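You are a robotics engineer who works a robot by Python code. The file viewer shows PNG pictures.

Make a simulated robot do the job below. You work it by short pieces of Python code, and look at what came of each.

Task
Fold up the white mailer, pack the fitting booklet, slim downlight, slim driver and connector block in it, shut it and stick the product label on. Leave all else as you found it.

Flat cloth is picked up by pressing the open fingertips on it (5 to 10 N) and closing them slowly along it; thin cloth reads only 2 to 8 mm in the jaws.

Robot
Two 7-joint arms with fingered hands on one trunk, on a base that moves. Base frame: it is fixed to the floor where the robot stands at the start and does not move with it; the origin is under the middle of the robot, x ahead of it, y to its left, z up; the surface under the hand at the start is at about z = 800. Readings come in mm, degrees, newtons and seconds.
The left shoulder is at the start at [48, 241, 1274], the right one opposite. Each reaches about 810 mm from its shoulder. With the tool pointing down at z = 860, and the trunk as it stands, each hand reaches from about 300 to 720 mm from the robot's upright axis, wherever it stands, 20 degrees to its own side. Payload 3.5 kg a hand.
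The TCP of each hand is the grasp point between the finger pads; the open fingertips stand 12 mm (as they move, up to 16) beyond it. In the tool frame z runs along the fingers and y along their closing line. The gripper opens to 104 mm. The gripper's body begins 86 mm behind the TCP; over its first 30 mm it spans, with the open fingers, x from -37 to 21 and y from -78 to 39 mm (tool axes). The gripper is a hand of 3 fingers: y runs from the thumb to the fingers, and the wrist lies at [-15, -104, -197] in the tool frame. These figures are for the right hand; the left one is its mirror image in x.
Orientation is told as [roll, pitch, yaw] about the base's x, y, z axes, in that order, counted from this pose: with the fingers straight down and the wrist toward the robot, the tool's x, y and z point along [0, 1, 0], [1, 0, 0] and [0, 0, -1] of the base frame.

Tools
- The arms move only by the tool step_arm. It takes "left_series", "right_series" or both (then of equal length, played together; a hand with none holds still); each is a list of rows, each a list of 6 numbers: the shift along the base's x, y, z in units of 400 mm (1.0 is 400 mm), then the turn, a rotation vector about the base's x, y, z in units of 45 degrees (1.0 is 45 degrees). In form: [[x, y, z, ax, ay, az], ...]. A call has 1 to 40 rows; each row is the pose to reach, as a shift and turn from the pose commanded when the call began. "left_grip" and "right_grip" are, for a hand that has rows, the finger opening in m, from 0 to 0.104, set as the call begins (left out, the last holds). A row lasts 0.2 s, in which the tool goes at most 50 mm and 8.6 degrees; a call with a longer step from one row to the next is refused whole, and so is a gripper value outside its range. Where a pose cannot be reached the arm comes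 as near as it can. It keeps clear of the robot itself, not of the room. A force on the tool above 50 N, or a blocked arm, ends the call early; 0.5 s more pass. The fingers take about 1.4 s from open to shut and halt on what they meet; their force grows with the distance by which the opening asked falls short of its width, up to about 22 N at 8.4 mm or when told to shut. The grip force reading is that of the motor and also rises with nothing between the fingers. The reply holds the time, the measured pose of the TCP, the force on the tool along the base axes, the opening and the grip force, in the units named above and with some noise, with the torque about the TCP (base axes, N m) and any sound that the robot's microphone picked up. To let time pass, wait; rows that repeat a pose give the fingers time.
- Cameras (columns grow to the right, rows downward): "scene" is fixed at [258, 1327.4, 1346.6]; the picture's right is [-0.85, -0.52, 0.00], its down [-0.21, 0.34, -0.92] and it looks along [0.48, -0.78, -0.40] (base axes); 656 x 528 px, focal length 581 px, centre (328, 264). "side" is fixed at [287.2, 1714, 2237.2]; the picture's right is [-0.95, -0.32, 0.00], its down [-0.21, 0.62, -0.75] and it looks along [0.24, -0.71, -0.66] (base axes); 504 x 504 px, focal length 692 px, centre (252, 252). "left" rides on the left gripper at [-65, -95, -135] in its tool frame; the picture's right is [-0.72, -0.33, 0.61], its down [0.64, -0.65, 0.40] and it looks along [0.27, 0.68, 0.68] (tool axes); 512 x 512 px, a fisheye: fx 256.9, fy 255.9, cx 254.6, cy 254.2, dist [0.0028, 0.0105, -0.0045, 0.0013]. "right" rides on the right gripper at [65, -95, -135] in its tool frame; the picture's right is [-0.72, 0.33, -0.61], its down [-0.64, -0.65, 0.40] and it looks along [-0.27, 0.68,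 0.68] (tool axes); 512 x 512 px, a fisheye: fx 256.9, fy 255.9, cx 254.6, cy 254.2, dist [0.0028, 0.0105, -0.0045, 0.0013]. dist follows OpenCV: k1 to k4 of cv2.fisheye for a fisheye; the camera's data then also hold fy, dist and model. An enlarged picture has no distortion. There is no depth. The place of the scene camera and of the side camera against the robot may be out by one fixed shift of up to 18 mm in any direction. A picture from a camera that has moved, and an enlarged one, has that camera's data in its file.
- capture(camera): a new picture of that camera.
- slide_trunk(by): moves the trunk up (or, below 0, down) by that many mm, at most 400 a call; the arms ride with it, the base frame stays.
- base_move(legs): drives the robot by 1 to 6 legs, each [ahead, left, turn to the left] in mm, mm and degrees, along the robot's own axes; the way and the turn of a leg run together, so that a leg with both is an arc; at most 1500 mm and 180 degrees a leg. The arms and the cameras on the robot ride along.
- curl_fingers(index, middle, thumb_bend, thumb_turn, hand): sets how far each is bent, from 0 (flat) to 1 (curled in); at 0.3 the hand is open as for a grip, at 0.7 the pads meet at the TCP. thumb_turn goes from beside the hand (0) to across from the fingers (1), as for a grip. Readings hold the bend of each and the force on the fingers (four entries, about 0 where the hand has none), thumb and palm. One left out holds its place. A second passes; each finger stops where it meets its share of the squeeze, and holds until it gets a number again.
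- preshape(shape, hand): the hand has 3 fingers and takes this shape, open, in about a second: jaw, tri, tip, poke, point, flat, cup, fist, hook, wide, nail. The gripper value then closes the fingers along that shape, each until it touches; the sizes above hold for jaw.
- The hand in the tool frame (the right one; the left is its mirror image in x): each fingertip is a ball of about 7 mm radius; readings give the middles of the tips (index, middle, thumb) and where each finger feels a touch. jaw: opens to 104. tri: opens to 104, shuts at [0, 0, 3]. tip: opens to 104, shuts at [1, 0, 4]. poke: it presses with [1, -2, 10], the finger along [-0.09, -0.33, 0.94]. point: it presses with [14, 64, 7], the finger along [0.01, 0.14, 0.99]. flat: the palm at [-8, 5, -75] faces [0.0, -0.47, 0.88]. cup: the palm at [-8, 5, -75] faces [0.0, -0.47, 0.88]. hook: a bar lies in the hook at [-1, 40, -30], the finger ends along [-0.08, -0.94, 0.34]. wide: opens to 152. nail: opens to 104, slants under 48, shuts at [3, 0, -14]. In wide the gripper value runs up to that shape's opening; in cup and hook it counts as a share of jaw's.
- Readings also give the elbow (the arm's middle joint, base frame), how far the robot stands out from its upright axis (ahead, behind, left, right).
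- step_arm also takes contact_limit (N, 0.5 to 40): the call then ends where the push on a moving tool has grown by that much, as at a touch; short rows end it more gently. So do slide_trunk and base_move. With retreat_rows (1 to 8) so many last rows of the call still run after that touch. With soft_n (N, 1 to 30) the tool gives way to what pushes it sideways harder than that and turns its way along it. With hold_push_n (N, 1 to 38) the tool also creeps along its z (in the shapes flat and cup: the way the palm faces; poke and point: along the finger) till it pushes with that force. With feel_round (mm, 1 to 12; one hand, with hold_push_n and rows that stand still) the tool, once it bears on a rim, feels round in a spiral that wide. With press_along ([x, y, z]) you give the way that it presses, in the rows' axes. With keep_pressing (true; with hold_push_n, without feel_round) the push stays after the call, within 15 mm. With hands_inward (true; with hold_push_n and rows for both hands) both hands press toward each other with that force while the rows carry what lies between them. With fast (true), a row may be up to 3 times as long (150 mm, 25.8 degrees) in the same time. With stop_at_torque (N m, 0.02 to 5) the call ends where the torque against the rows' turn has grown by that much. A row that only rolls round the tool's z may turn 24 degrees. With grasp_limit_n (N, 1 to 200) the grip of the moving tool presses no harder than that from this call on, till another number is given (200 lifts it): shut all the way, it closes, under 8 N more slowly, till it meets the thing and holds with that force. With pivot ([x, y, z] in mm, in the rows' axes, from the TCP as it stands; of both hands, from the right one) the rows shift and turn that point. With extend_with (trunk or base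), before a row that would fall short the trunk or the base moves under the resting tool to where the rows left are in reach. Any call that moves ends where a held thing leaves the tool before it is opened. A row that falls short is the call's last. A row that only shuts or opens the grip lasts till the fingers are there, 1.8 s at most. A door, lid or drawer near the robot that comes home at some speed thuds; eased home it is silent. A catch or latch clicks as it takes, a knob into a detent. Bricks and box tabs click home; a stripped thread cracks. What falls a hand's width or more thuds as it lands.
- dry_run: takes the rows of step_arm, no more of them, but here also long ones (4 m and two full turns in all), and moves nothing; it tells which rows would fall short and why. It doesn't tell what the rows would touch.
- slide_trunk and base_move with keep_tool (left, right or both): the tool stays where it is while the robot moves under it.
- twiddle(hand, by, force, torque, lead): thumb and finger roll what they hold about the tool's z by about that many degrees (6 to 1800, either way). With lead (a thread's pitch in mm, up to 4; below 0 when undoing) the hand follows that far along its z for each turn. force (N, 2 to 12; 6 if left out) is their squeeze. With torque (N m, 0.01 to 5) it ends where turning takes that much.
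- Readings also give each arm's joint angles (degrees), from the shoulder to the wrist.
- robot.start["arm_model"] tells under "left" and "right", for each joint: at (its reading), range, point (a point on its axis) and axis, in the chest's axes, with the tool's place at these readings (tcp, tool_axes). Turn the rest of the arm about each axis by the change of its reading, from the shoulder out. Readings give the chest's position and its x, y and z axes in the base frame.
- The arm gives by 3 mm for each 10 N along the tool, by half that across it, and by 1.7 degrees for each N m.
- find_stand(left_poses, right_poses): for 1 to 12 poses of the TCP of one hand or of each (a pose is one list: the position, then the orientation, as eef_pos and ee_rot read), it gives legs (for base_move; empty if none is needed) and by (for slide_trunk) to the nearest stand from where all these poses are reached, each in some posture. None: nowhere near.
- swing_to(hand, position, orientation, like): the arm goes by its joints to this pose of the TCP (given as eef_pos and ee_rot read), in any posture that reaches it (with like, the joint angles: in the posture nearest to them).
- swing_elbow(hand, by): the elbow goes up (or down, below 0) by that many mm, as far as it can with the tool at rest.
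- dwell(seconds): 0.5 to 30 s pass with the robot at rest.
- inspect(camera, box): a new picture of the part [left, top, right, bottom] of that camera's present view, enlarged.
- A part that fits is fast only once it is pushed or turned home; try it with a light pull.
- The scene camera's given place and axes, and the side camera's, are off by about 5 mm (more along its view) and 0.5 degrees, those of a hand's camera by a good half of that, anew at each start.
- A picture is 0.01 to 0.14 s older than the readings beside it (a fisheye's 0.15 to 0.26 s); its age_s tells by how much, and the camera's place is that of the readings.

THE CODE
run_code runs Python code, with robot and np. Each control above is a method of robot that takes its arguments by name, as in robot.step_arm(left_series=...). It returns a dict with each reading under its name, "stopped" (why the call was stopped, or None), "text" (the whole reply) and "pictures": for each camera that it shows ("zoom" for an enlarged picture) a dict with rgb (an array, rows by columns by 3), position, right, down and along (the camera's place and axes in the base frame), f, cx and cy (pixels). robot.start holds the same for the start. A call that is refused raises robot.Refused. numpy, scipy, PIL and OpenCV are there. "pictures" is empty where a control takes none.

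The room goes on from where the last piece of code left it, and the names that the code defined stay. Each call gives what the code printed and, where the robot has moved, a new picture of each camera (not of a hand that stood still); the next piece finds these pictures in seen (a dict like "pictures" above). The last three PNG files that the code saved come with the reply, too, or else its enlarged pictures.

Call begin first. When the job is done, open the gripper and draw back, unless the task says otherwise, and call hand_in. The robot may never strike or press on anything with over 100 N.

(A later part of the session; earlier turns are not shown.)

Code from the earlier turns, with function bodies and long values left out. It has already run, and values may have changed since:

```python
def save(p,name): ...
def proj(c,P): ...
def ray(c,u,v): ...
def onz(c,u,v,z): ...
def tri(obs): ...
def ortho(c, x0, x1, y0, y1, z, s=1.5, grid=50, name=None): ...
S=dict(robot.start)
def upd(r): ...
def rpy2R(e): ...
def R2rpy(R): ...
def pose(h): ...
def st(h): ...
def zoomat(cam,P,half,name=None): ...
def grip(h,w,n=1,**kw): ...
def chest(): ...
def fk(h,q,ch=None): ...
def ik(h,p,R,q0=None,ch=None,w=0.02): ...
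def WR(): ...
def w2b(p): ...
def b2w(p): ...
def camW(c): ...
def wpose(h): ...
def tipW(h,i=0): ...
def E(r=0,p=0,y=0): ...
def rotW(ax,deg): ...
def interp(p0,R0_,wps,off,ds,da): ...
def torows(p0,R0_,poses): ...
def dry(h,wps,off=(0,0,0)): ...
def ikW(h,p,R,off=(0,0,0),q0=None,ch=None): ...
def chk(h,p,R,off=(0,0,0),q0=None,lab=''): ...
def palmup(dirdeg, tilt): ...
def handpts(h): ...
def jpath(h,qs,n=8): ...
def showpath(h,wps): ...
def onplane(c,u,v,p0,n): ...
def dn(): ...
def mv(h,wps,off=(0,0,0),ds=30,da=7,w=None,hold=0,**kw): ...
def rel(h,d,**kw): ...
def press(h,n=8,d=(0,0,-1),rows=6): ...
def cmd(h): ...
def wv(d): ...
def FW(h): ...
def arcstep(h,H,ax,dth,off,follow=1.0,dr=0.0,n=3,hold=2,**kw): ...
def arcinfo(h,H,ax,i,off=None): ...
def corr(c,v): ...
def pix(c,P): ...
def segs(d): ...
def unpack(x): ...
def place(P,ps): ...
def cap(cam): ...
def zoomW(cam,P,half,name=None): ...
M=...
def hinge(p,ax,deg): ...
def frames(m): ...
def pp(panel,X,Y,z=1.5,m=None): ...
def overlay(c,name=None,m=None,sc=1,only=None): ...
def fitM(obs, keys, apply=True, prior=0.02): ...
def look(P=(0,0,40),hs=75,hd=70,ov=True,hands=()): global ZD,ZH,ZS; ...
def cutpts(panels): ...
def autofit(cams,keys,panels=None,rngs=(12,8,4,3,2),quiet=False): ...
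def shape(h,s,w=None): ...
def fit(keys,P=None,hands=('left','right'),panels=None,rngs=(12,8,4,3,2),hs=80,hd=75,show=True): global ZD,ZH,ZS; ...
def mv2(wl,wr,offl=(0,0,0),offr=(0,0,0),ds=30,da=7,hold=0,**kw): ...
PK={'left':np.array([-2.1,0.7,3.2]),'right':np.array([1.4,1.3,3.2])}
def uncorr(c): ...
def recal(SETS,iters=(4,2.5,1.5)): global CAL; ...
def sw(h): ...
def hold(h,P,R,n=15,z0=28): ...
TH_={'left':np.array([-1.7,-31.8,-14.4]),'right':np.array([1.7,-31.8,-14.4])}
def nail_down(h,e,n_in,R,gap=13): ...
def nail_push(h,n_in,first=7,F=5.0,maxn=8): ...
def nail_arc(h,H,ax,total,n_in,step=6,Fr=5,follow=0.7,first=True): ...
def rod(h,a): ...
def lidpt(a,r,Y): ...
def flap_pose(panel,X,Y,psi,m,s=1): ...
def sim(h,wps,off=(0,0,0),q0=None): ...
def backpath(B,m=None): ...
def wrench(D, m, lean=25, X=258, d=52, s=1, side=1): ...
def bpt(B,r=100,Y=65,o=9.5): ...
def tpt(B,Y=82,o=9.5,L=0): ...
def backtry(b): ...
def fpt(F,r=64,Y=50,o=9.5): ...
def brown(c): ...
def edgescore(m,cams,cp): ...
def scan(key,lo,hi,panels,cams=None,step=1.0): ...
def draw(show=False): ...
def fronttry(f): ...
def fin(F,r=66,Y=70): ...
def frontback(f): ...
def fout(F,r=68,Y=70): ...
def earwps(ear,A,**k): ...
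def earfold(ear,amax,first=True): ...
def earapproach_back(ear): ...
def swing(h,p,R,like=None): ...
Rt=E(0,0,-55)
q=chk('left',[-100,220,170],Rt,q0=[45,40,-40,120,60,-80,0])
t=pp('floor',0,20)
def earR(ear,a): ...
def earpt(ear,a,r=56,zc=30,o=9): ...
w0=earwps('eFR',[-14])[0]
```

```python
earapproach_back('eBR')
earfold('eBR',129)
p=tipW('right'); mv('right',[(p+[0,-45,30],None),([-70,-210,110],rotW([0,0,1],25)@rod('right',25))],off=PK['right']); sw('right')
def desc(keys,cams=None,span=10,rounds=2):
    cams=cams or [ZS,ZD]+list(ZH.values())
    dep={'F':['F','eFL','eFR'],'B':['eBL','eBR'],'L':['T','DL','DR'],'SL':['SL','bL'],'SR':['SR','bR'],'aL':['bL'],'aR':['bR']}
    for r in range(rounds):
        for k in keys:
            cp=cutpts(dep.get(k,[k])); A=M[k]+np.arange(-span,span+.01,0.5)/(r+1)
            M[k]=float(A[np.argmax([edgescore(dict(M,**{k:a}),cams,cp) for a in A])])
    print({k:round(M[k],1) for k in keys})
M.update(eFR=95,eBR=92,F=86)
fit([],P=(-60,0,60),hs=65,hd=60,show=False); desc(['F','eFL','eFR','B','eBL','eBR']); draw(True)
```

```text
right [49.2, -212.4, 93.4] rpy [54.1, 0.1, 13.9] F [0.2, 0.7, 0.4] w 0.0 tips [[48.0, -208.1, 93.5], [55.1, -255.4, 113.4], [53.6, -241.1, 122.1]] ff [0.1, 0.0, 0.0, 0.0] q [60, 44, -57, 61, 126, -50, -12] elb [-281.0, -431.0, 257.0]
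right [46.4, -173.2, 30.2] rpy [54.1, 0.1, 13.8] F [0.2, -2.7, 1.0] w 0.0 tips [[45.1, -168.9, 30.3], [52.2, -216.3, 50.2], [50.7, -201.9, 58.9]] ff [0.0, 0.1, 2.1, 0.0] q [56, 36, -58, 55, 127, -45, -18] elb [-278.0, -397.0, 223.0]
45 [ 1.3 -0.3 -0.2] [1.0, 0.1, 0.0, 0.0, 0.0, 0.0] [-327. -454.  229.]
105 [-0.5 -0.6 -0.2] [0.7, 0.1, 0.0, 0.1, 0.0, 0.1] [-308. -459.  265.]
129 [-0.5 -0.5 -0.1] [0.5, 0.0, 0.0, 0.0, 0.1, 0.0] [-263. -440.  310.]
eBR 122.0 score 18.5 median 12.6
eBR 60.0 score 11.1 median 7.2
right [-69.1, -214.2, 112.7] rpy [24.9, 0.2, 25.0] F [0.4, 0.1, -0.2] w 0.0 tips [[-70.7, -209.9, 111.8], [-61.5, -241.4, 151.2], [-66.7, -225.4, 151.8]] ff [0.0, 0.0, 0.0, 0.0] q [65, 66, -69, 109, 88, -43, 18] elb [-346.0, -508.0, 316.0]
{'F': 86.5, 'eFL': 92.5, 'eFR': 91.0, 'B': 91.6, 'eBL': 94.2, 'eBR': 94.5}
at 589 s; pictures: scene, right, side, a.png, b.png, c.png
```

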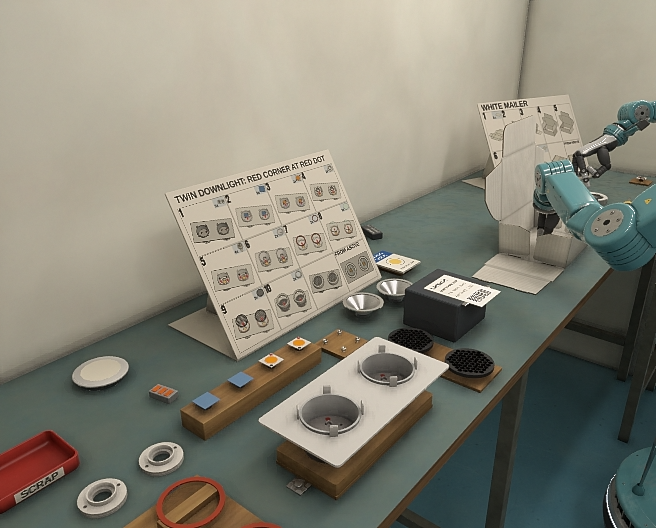

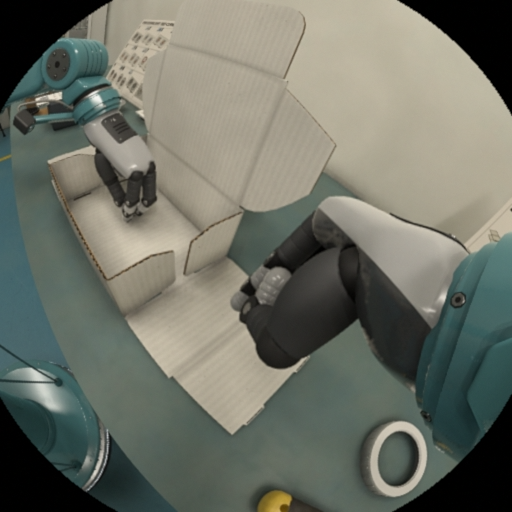

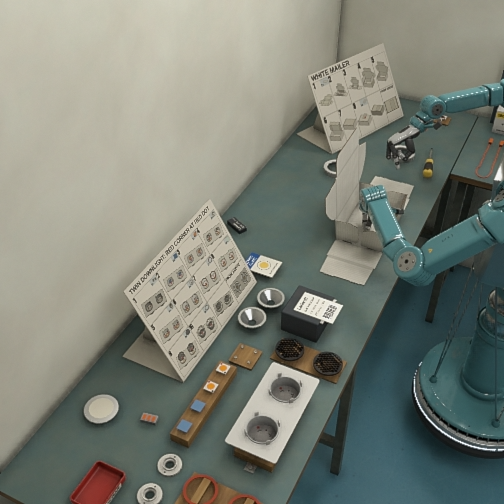

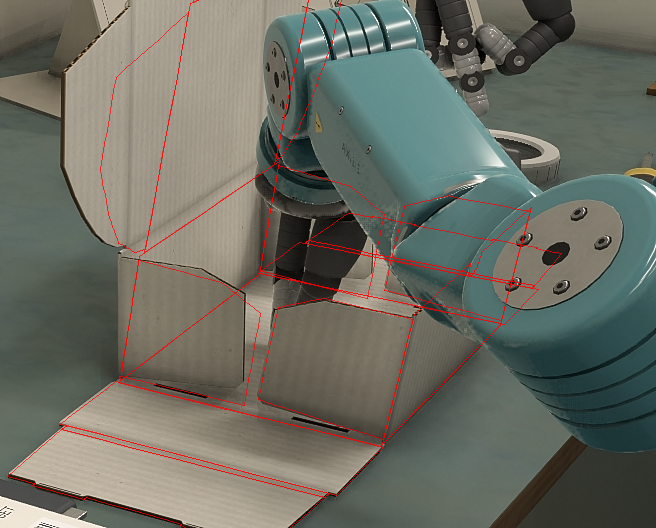

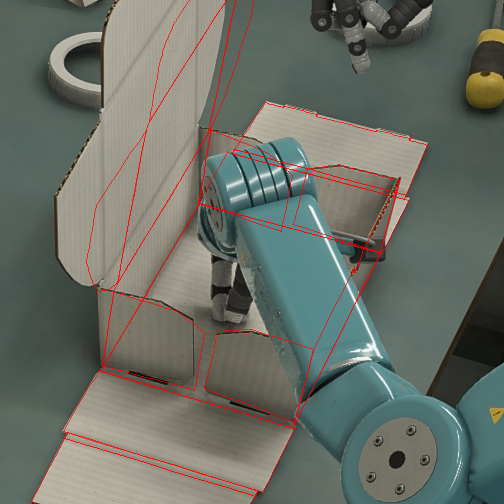

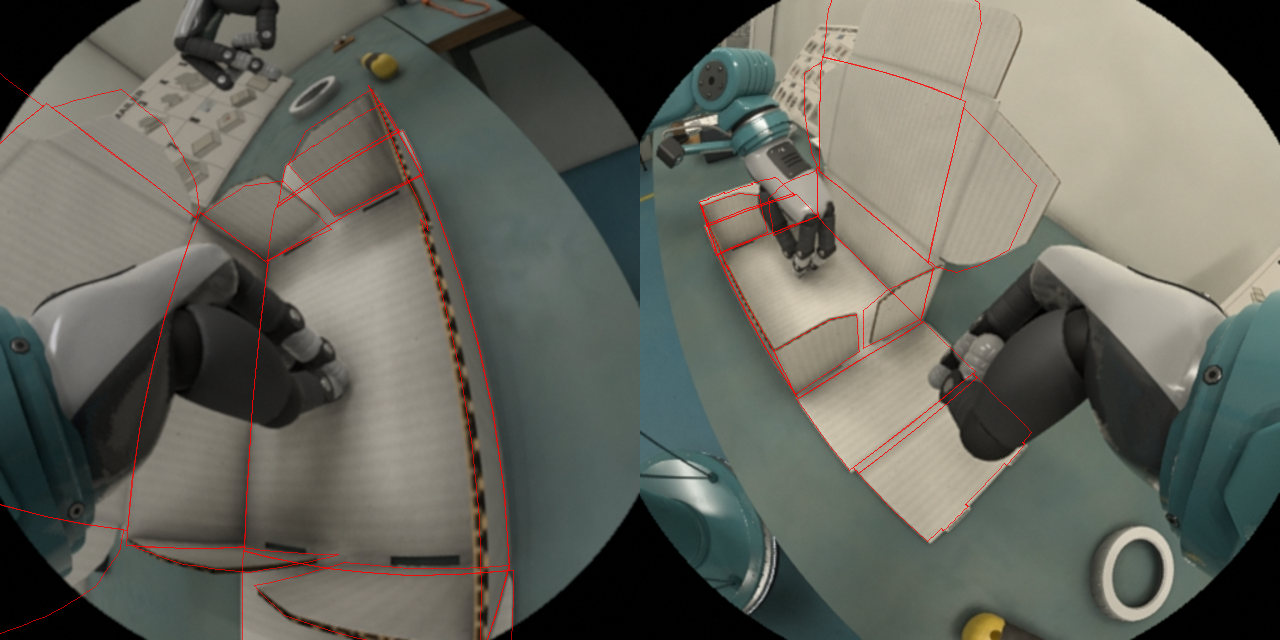

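```python
M['B']=83; autofit([ZS,ZD]+list(ZH.values()),['B','L'],['T','DL','DR']); desc(['eBL','eBR'],span=6)
rel('left',[0,0,15]); t=pp('floor',10,66)
mv('left',[([t[0]-5,t[1]-25,30],E(0,0,-30))],contact_limit=3); mv('left',[([t[0],t[1],26],E(0,0,-22))],contact_limit=3)
mv('left',[([t[0],t[1],-5],None)],ds=3,contact_limit=2); press('left',18,rows=8); sw('left')
Rn=E(0,-6,80)
mv('right',[([-60,-270,100],Rn)]); shape('right','nail',47); print(S['right_fingertips']); TH_['right']=np.array(S['right_fingertips'][2])
e=pp('bR',0,-277); n_in=frames(M)['floor'][:3,1]
nail_down('right',e,n_in,Rn,gap=17); nail_push('right',n_in,first=7)
zoomW('right',tipW('right',2),60,'c.png'); fit([],P=(-60,-100,60),hs=75,hd=70,show=False)
```

```text
{'B': 82.8, 'L': 1.3} [26, 49, 5, 34] med 0.36
{'eBL': 93.5, 'eBR': 88.8}
STOP: stopped in row 7 (left hand): the force on the tool changed by as much as was asked; the commanded pose now li
left [-47.5, 60.7, 13.9] rpy [-0.3, -0.6, -22.1] F [-1.9, 1.5, 17.5] w 0.0 tips [[-49.0, 55.6, 10.6], [-42.3, 69.4, 11.1], [-50.5, 63.3, 12.3]] ff [0.0, 0.0, 0.0, 0.1] q [38, 20, -48, 104, 18, -75, 30] elb [-315.0, 320.0, 144.0]
[[0.6, 30.8, -13.4], [-9.1, -4.7, -46.7], [1.2, -31.0, -15.6]]
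STOP: stopped in row 7 (right hand): the force on the tool changed by as much as was asked; the commanded pose now l
right [-44.5, -266.9, -4.6] rpy [0.0, -5.9, 79.9] F [-0.4, 0.8, 2.9] w 47.7 tips [[-40.0, -238.0, 11.9], [-37.2, -277.8, 41.4], [-50.1, -299.3, 7.6]] ff [0.0, 0.1, 2.9, 0.1] q [56, 51, -63, 74, 111, -60, -77] elb [-311.0, -457.0, 258.0]
right [-44.7, -258.7, -3.7] rpy [-0.2, -5.8, 79.9] F [-0.0, -5.0, 3.5] w 47.2 tips [[-40.2, -229.7, 12.7], [-37.6, -269.5, 42.3], [-51.0, -290.0, 8.6]] ff [0.0, 0.0, 8.0, 0.0] q [56, 51, -63, 76, 109, -59, -75] elb [-309.0, -458.0, 253.0]
at 610 s; pictures: scene, right, left, side, c.png, a.png, b.png
```

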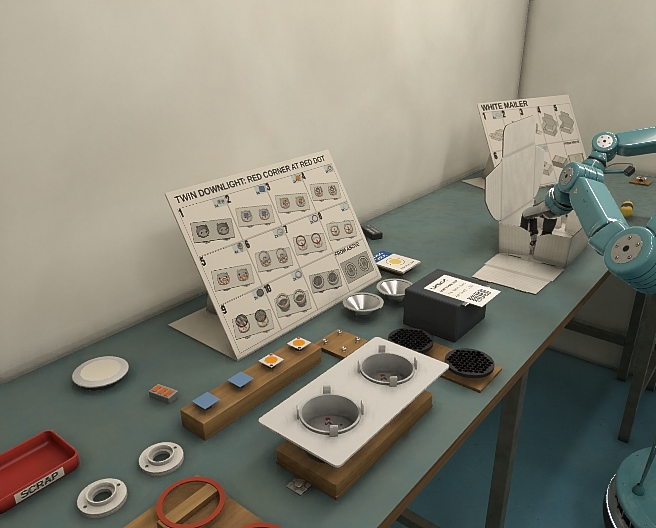

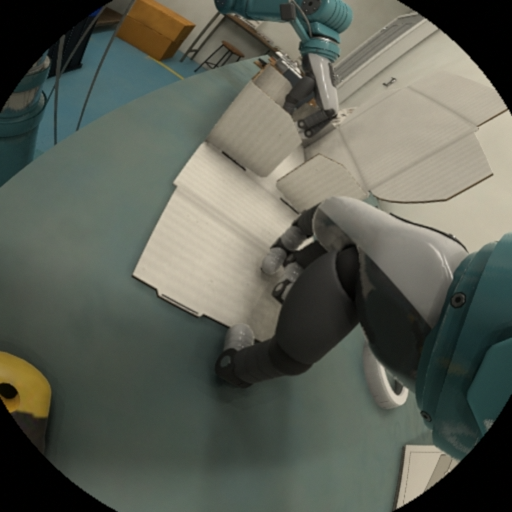

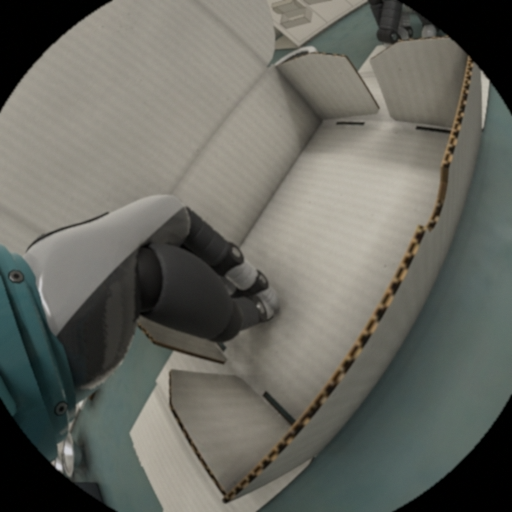

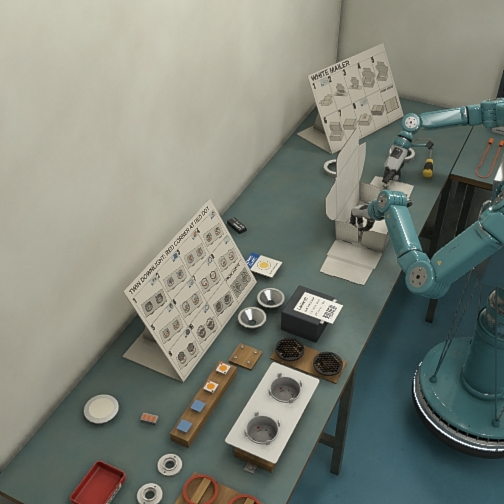

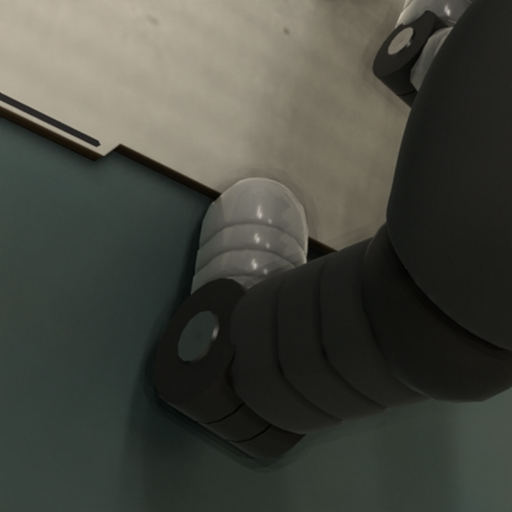

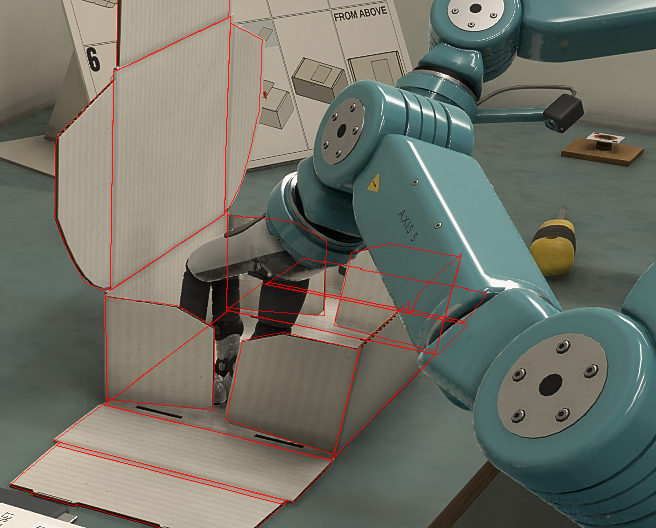

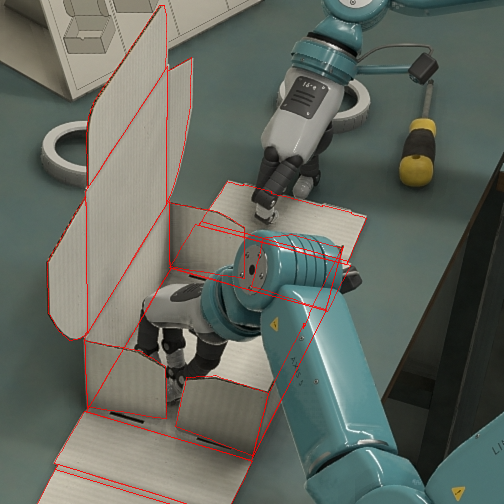

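```python
Hs=pp('floor',0,-117); axs=-frames(M)['floor'][:3,0]
ok=nail_arc('right',Hs,axs,24,n_in,step=4,Fr=4.5,follow=1.2)
sw('right')
M.update(SR=20,aR=8,bR=8)
fit([],P=(-60,-150,60),hs=65,hd=60,show=False)
def tie(k):
    pass
autofit([ZS,ZD]+list(ZH.values()),['SR','aR'],['SR','bR'],rngs=(16,10,6,3,2)); draw(True)
```

```text
tip [ -52.1 -289.    10.6] r 167.7 elev 3 Fr 6.8 Ft -0.2 Fa -0.4 ff [0.0, 0.0, 0.0, 0.0, 6.8, 0.1]
tip [ -51.5 -290.1   12.9] r 168.9 elev 4 Fr 6.9 Ft -0.2 Fa -2.3 ff [0.0, 0.0, 0.1, 0.0, 6.6, 0.0]
tip [ -51.1 -288.4   14.5] r 167.4 elev 4 Fr 5.4 Ft -0.3 Fa -1.1 ff [0.1, 0.1, 0.0, 0.0, 5.2, 0.0]
tip [ -51.1 -288.4   14.5] r 167.4 elev 4 Fr 5.4 Ft -0.3 Fa -1.1 ff [0.1, 0.1, 0.0, 0.0, 5.2, 0.0]
tip [ -53.  -289.    27.6] r 169.4 elev 9 Fr 3.6 Ft -0.5 Fa -0.7 ff [0.0, 0.0, 0.1, 0.0, 3.5, 0.1]
tip [ -51.5 -285.7   37.7] r 168.1 elev 12 Fr 4.0 Ft -0.1 Fa 0.7 ff [0.1, 0.0, 0.1, 0.0, 3.8, 0.0]
tip [ -52.3 -280.7   49.1] r 166.1 elev 17 Fr -0.1 Ft 0.4 Fa -0.2 ff [0.1, 0.0, 0.0, 0.0, 0.0, 0.0]
lost
right [-45.6, -251.6, 31.9] rpy [-2.8, 7.8, 80.0] F [0.2, 0.2, 0.3] w 47.7 tips [[-41.3, -219.6, 41.0], [-38.6, -251.1, 79.2], [-52.3, -280.7, 49.1]] ff [0.1, 0.0, 0.0, 0.0] q [65, 52, -69, 88, 92, -62, -54] elb [-296.0, -461.0, 284.0]
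{'SR': 7.2, 'aR': 5.7} [1, 1, 13, 21] med 0.35
at 618 s; pictures: scene, right, side, a.png, b.png, c.png
```

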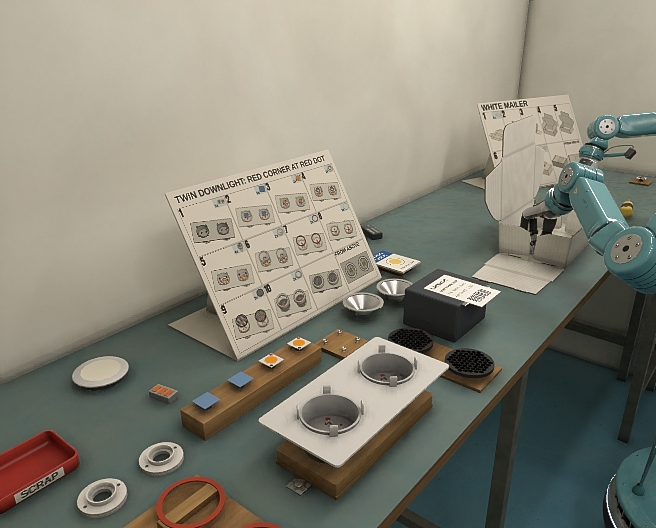

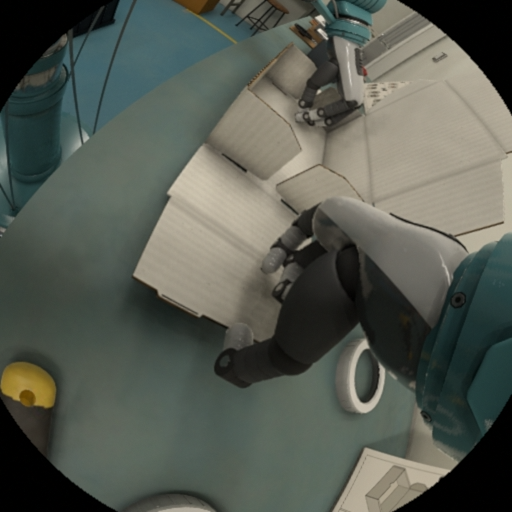

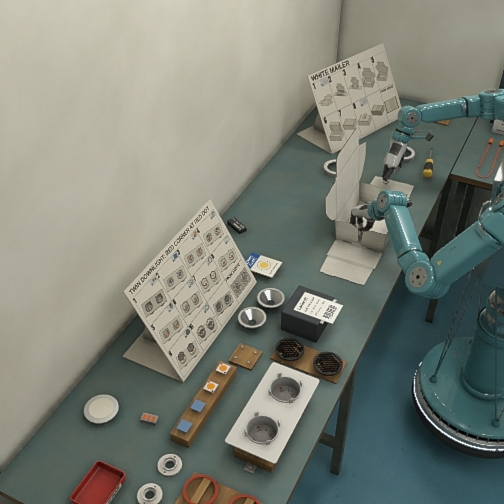

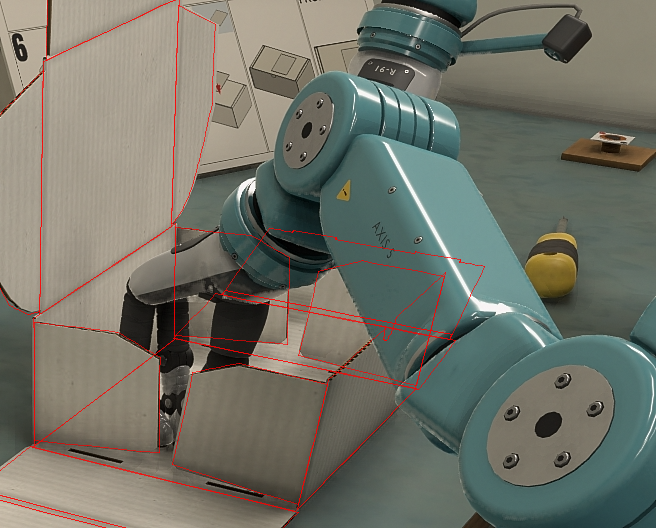

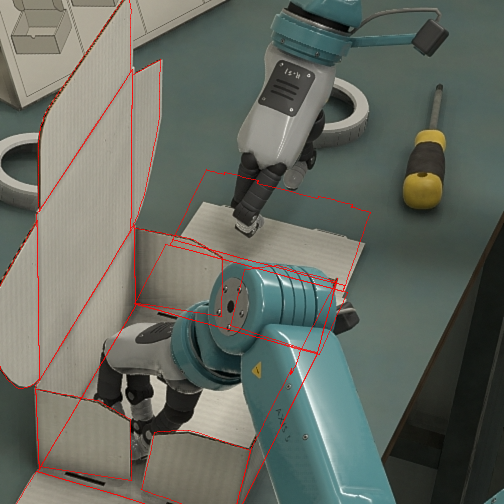

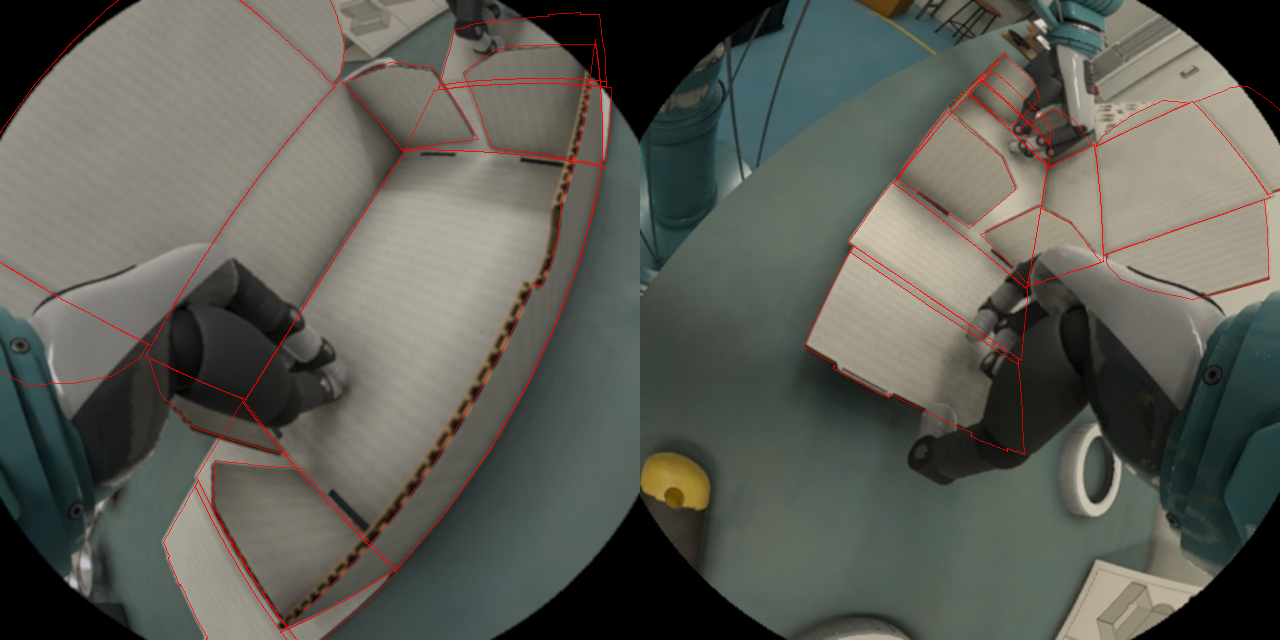

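```python
M.update(SR=2,aR=2,bR=2)
mv('right',[([-50,-305,60],Rn)],off=TH_['right'])
fit([],P=(-60,-150,60),hs=65,hd=60,show=False); autofit([ZD,ZH['right']],['SR','aR'],['SR','bR'],rngs=(10,6,3,2)); 
print(pp('bR',0,-277)); zoomW('right',pp('bR',0,-277),90,'c.png'); draw()
```

```text
{'SR': -2.4, 'aR': 3.3} [29, 26] med 0.5
[ -51.89024398 -281.41477273    2.29416369]
at 619 s; pictures: scene, right, side, c.png, a.png, b.png
```

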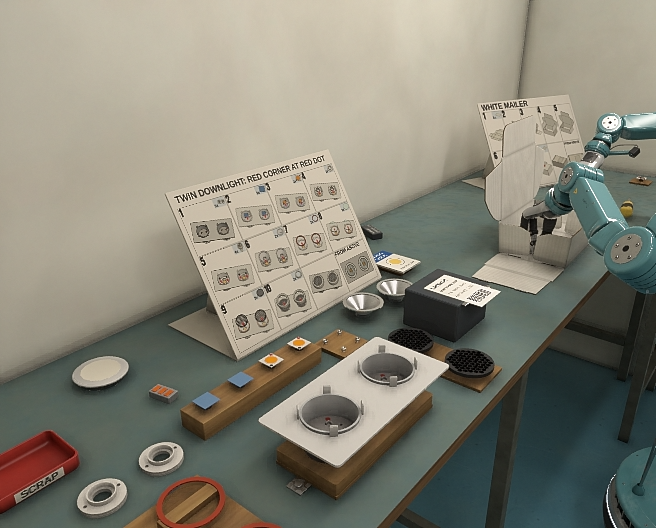

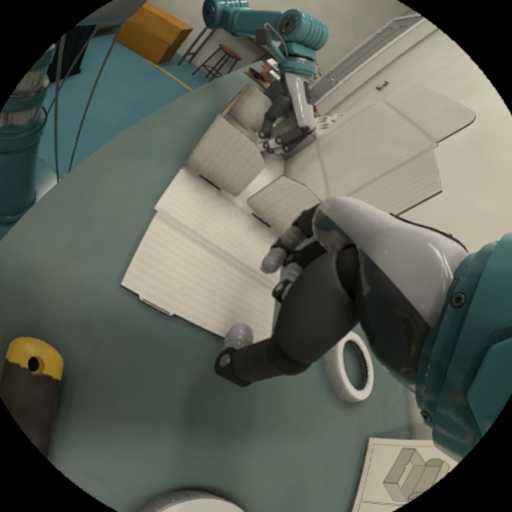

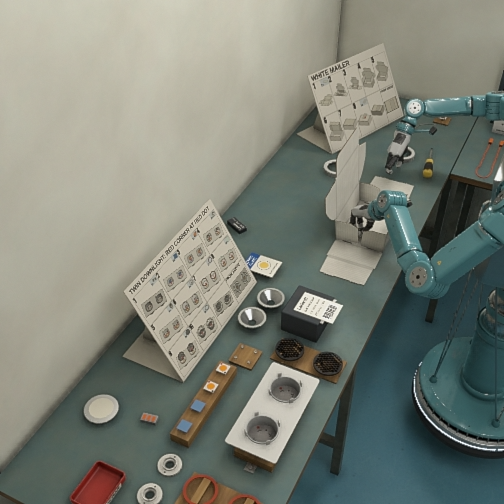

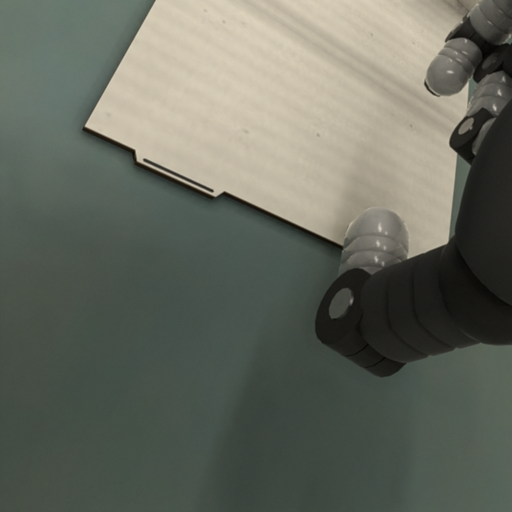

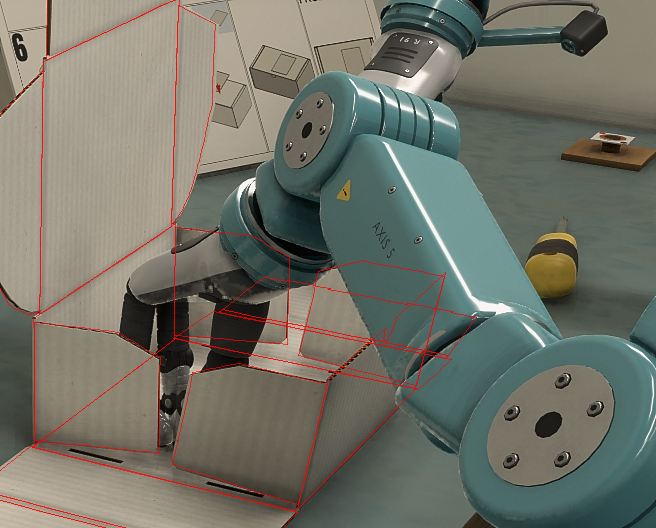

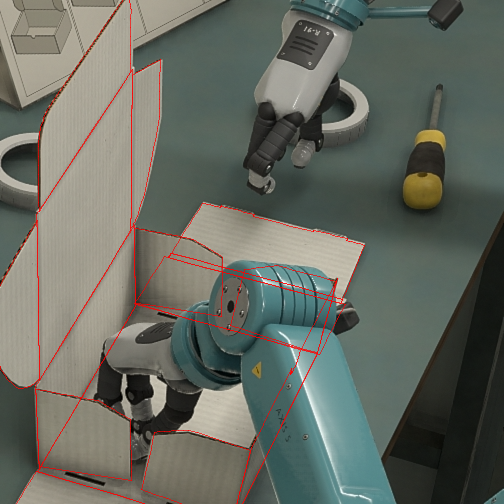

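```python
def side_lift(h,emax=52):
    s=1 if h=='left' else -1; f=frames(M)['floor']; Hs=pp('floor',0,117*s); axs=s*f[:3,0]; n_in=-s*f[:3,1]
    for k in range(3):
        fr=-FW(h)@n_in; rel(h,n_in*float(np.clip(0.3+(5.5-fr)*0.3,-0.5,1.2))+[0,0,3.0],ds=1,hold=2); fr,_=arcinfo(h,Hs,axs,2)
    if fr<1.5: print('lost'); return False
    ph=lambda e:np.interp(e,[0,5,10,15,20,25,60],[0,11,21,30,37,42,46]); rho=lambda e:160*np.cos(np.radians(ph(e)/2))
    e=2.5; rot=0
    while e<emax:
        de=2.5 if e<24 else 5; tgt=0.88*(e+de+ph(e+de)/2)-2
        fb=-0.8 if fr<2.5 else (0.8 if fr>7.5 else 0)
        arcstep(h,Hs,axs,de,TH_[h]+np.array([0,6,6.]),follow=(tgt-rot)/de,dr=rho(e+de)-rho(e)+fb,n=3,hold=1); rot=tgt; e+=de
        fr,_=arcinfo(h,Hs,axs,2)
        if S[h+'_finger forces'][4]<0.3: print('lost'); return False
    return True
M.update(SR=0,aR=0,bR=0)
nail_down('right',pp('bR',0,-277),n_in,Rn,gap=17); nail_push('right',n_in,first=7)
ok=side_lift('right'); sw('right')
M.update(SR=30,aR=22,bR=22)
fit([],P=(-60,-150,60),hs=65,hd=60,show=True)
```

```text
STOP: stopped in row 6 (right hand): the force on the tool changed by as much as was asked; the commanded pose now l
right [-44.6, -266.0, -3.6] rpy [-0.2, -5.8, 79.8] F [-1.4, 0.7, 0.6] w 47.5 tips [[-40.0, -237.1, 12.8], [-37.4, -276.8, 42.4], [-50.7, -297.9, 7.8]] ff [0.0, 0.0, 0.7, 0.1] q [56, 51, -63, 74, 110, -60, -77] elb [-312.0, -460.0, 260.0]
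right [-44.5, -257.1, -3.7] rpy [-0.1, -5.7, 79.9] F [0.5, -5.9, 1.4] w 47.8 tips [[-40.0, -228.1, 12.7], [-37.3, -267.9, 42.3], [-51.0, -289.8, 6.9]] ff [0.0, 0.0, 7.6, 0.1] q [56, 50, -63, 76, 109, -59, -75] elb [-311.0, -456.0, 256.0]
tip [ -51.9 -288.5    8.8] r 167.0 elev 2 Fr 7.1 Ft -0.2 Fa -2.0 ff [0.1, 0.1, 0.0, 0.1, 7.3, 0.0]
tip [ -52.1 -288.8   14.6] r 167.7 elev 4 Fr 7.5 Ft -1.1 Fa 0.3 ff [0.0, 0.0, 0.0, 0.0, 7.3, 0.1]
tip [ -51.9 -288.3   15.7] r 167.3 elev 5 Fr 4.1 Ft 0.2 Fa -0.6 ff [0.1, 0.0, 0.0, 0.1, 5.2, 0.0]
tip [ -51.7 -288.5   23.6] r 168.3 elev 8 Fr 5.0 Ft 0.5 Fa 0.4 ff [0.0, 0.0, 0.0, 0.0, 5.1, 0.1]
tip [ -51.  -285.8   31.4] r 166.9 elev 10 Fr 6.4 Ft -0.8 Fa -1.1 ff [0.0, 0.0, 0.0, 0.1, 6.1, 0.0]
tip [ -50.7 -283.8   37.8] r 166.3 elev 13 Fr 6.0 Ft -0.2 Fa 0.4 ff [0.0, 0.0, 0.1, 0.0, 6.1, 0.0]
tip [ -51.5 -279.4   44.3] r 163.5 elev 15 Fr 6.0 Ft -0.6 Fa -1.3 ff [0.1, 0.0, 0.0, 0.1, 5.6, 0.1]
tip [ -51.7 -275.9   49.9] r 161.7 elev 17 Fr 5.9 Ft 0.5 Fa 1.3 ff [0.1, 0.1, 0.0, 0.0, 5.5, 0.0]
tip [ -51.3 -274.3   56.1] r 162.3 elev 20 Fr 4.6 Ft -0.3 Fa 0.1 ff [0.1, 0.0, 0.0, 0.1, 5.2, 0.0]
tip [ -51.3 -268.4   62.5] r 159.0 elev 23 Fr 5.0 Ft -1.5 Fa 0.0 ff [0.0, 0.0, 0.1, 0.0, 3.8, 0.0]
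tip [ -51.9 -261.3   69.4] r 155.3 elev 26 Fr 0.6 Ft 0.4 Fa 0.2 ff [0.1, 0.0, 0.0, 0.0, 0.1, 0.0]
lost
right [-45.5, -242.2, 42.5] rpy [-7.5, 28.3, 78.5] F [-0.2, -0.3, 0.6] w 45.9 tips [[-41.1, -209.0, 39.5], [-38.9, -224.8, 86.5], [-51.9, -261.3, 69.4]] ff [0.1, 0.0, 0.1, 0.0] q [74, 44, -79, 93, 72, -74, -34] elb [-256.0, -428.0, 297.0]
at 639 s; pictures: scene, right, side, a.png, b.png, c.png
```

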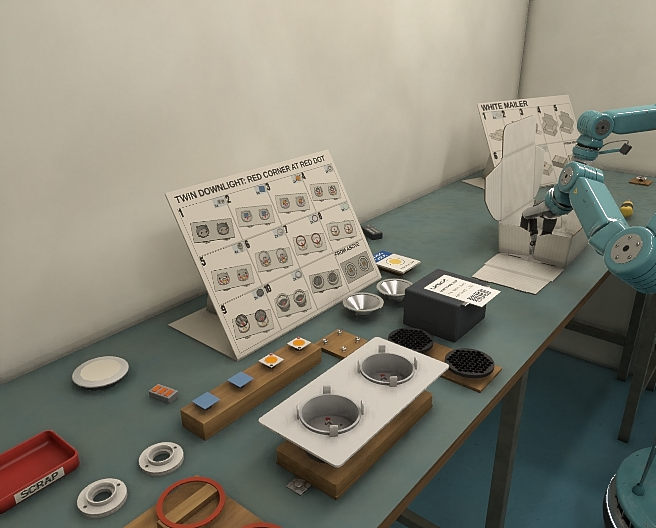

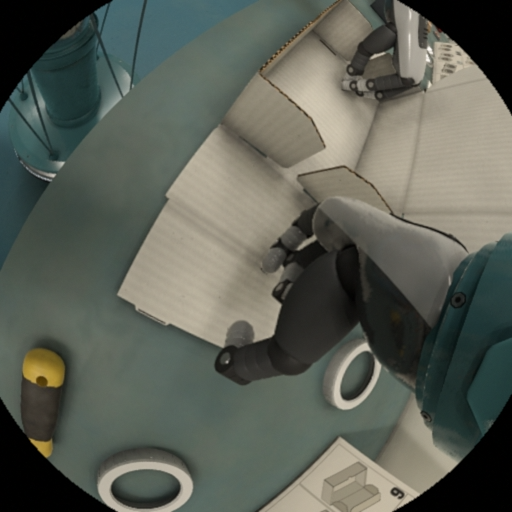

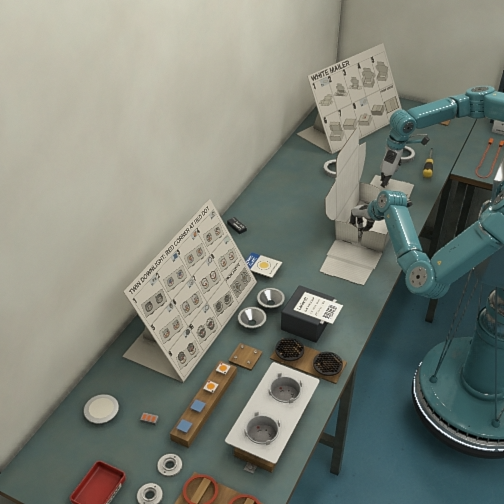

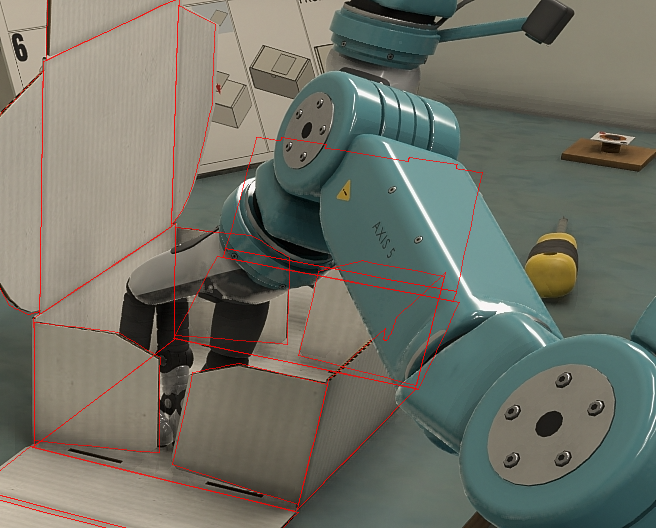

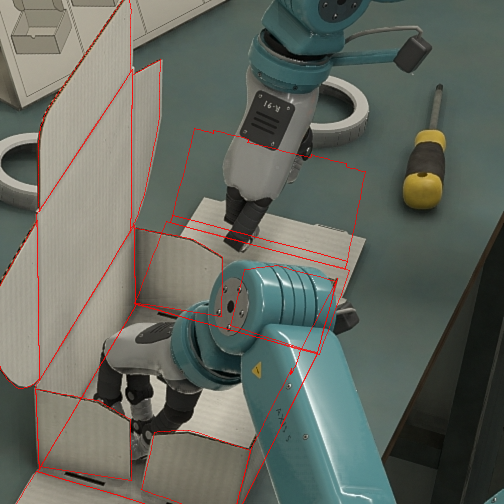

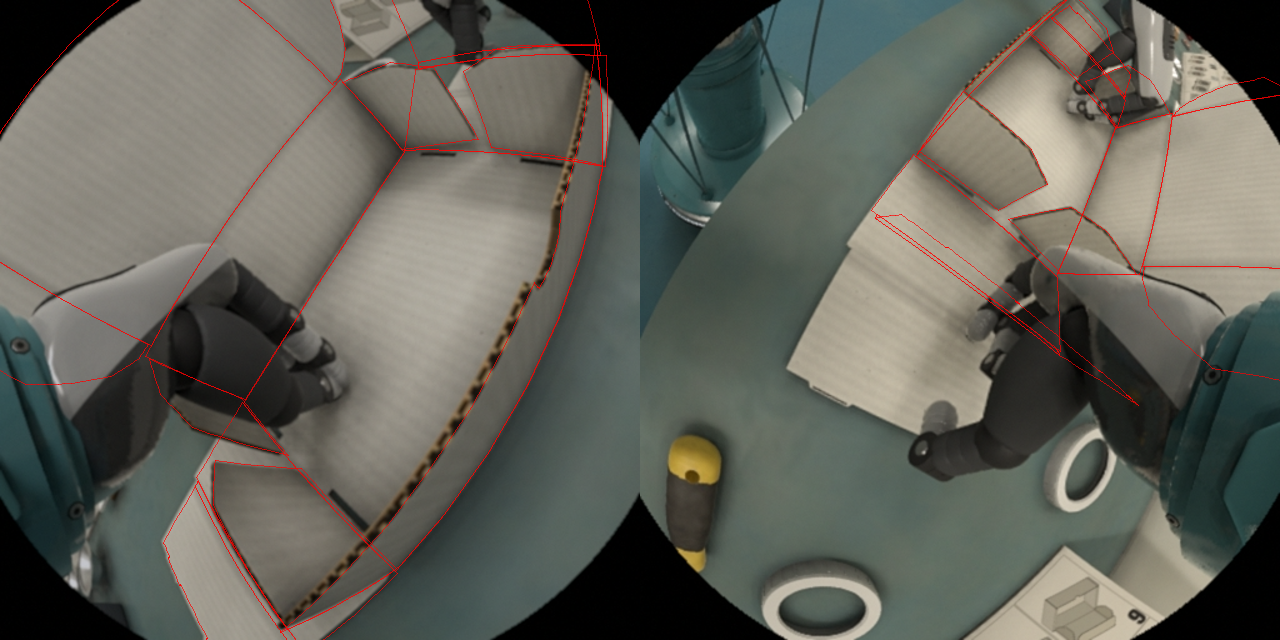

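```python
M.update(SR=0,aR=4,bR=4)
mv('right',[([-50,-305,75],None),([-50,-305,40],Rn)],off=TH_['right'])
nail_down('right',pp('bR',0,-277),n_in,Rn,gap=22)
fit([],P=(-60,-200,30),hs=45,hd=35,show=False); autofit([ZD,ZH['right']],['aR'],['bR'],rngs=(10,6,3,2)); 
print(pp('bR',0,-277)); zoomW('right',pp('bR',-20,-277),70,'c.png'); draw()
```

```text
STOP: stopped in row 6 (right hand): the force on the tool changed by as much as was asked; the commanded pose now l
right [-43.5, -270.6, -2.9] rpy [0.2, -5.5, 80.2] F [-0.2, 0.7, 1.9] w 47.3 tips [[-39.0, -241.5, 13.4], [-35.9, -281.2, 43.1], [-50.9, -303.2, 7.6]] ff [0.1, 0.0, 1.5, 0.0] q [57, 51, -64, 74, 111, -60, -77] elb [-308.0, -459.0, 260.0]
{'aR': -1.0} [26, 16] med 0.25
[ -51.88896531 -281.47464023    5.42394752]
at 645 s; pictures: scene, right, side, c.png, a.png, b.png
```

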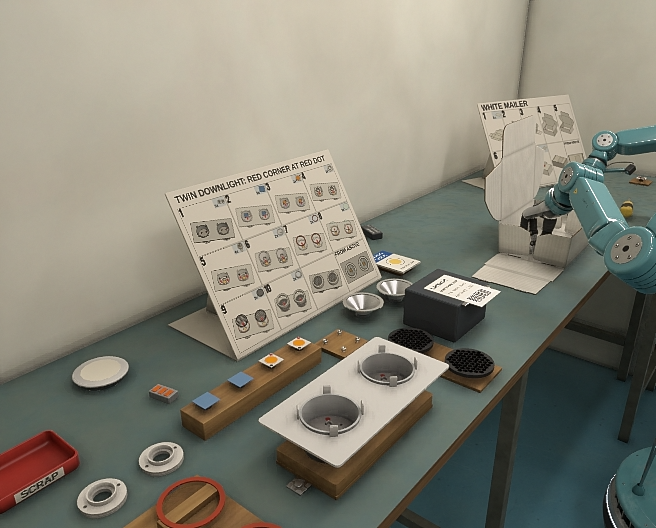

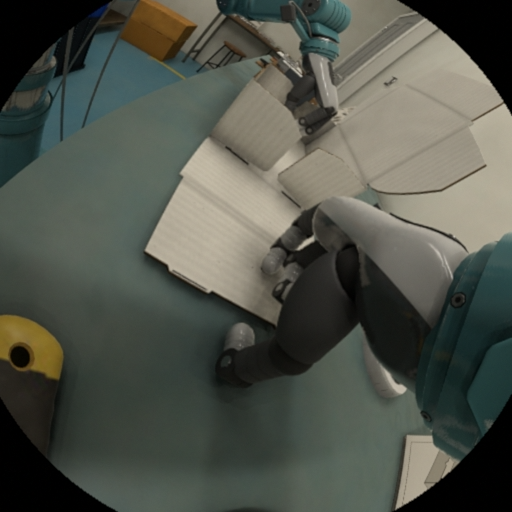

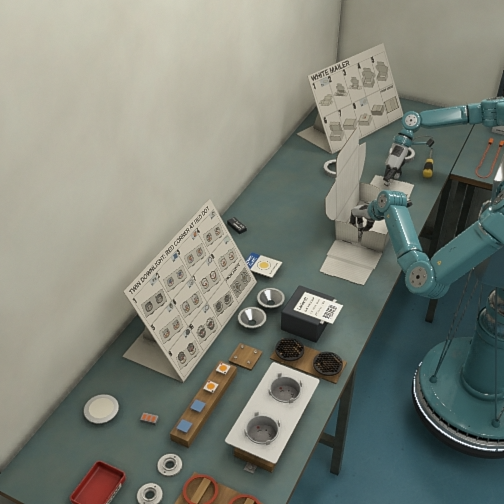

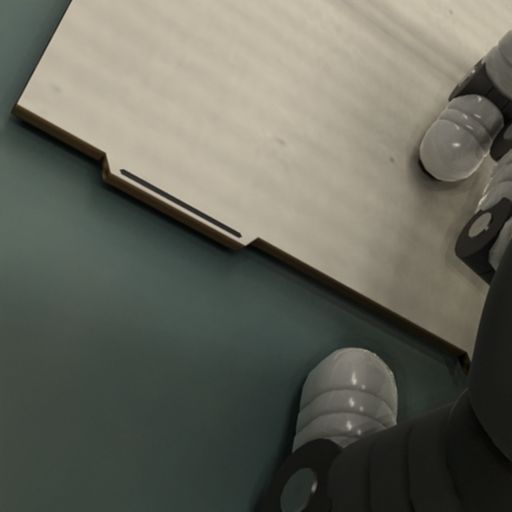

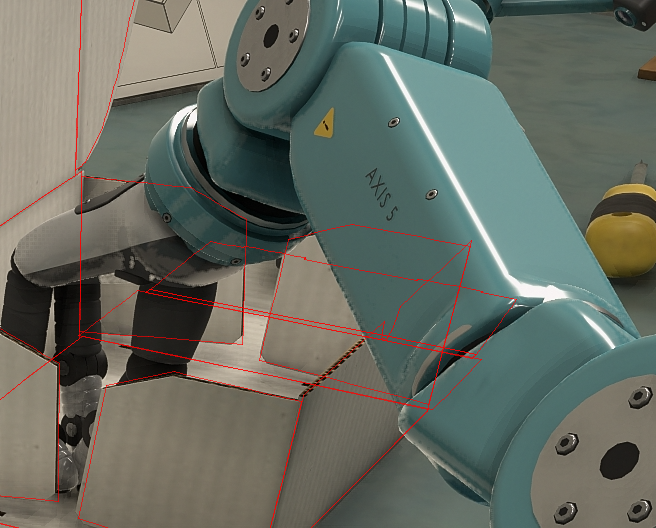

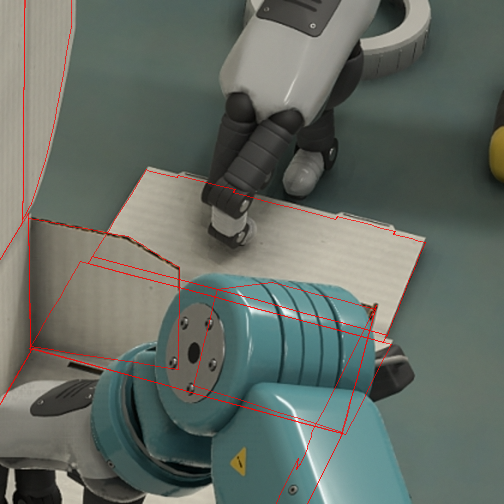

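```python
r=upd(robot.curl_fingers(index=0.9,hand='right')); sw('right'); print(S['right_fingertips'],S['right_bend'])
fit([],P=(-60,-200,30),hs=45,hd=35,show=False); autofit([ZD,ZH['right']],['aR'],['bR'],rngs=(10,6,3,2)); print(pp('bR',0,-277))
nail_push('right',n_in,first=10,F=4.0,maxn=10)
zoomW('right',pp('bR',-10,-277),60,'c.png'); fit([],P=(-60,-240,30),hs=45,hd=25,show=False,hands=())
```

```text
right [-43.0, -270.6, -2.9] rpy [0.2, -5.4, 80.2] F [-0.6, 0.5, 2.8] w 21.0 tips [[-50.3, -270.1, 22.1], [-35.5, -281.1, 43.1], [-50.4, -303.2, 7.6]] ff [0.0, 0.1, 3.1, 0.1] q [57, 51, -64, 74, 111, -60, -77] elb [-308.0, -459.0, 260.0]
[[7.3, 1.6, -24.9], [-9.1, -4.7, -46.7], [1.8, -32.2, -13.6]] [0.8, 0.93, 0.39, 1.0]
{'aR': -3.2} [25, 15] med 0.31
[ -51.88703923 -281.56481948    2.22507664]
right [-42.1, -256.3, -1.8] rpy [0.1, -5.4, 80.1] F [0.5, -4.4, 3.4] w 14.6 tips [[-49.2, -274.5, 34.9], [-34.6, -266.8, 44.2], [-47.9, -290.5, 8.9]] ff [0.1, 0.1, 7.3, 0.1] q [57, 50, -64, 76, 109, -59, -74] elb [-308.0, -455.0, 254.0]
at 652 s; pictures: scene, right, side, c.png, a.png, b.png
```

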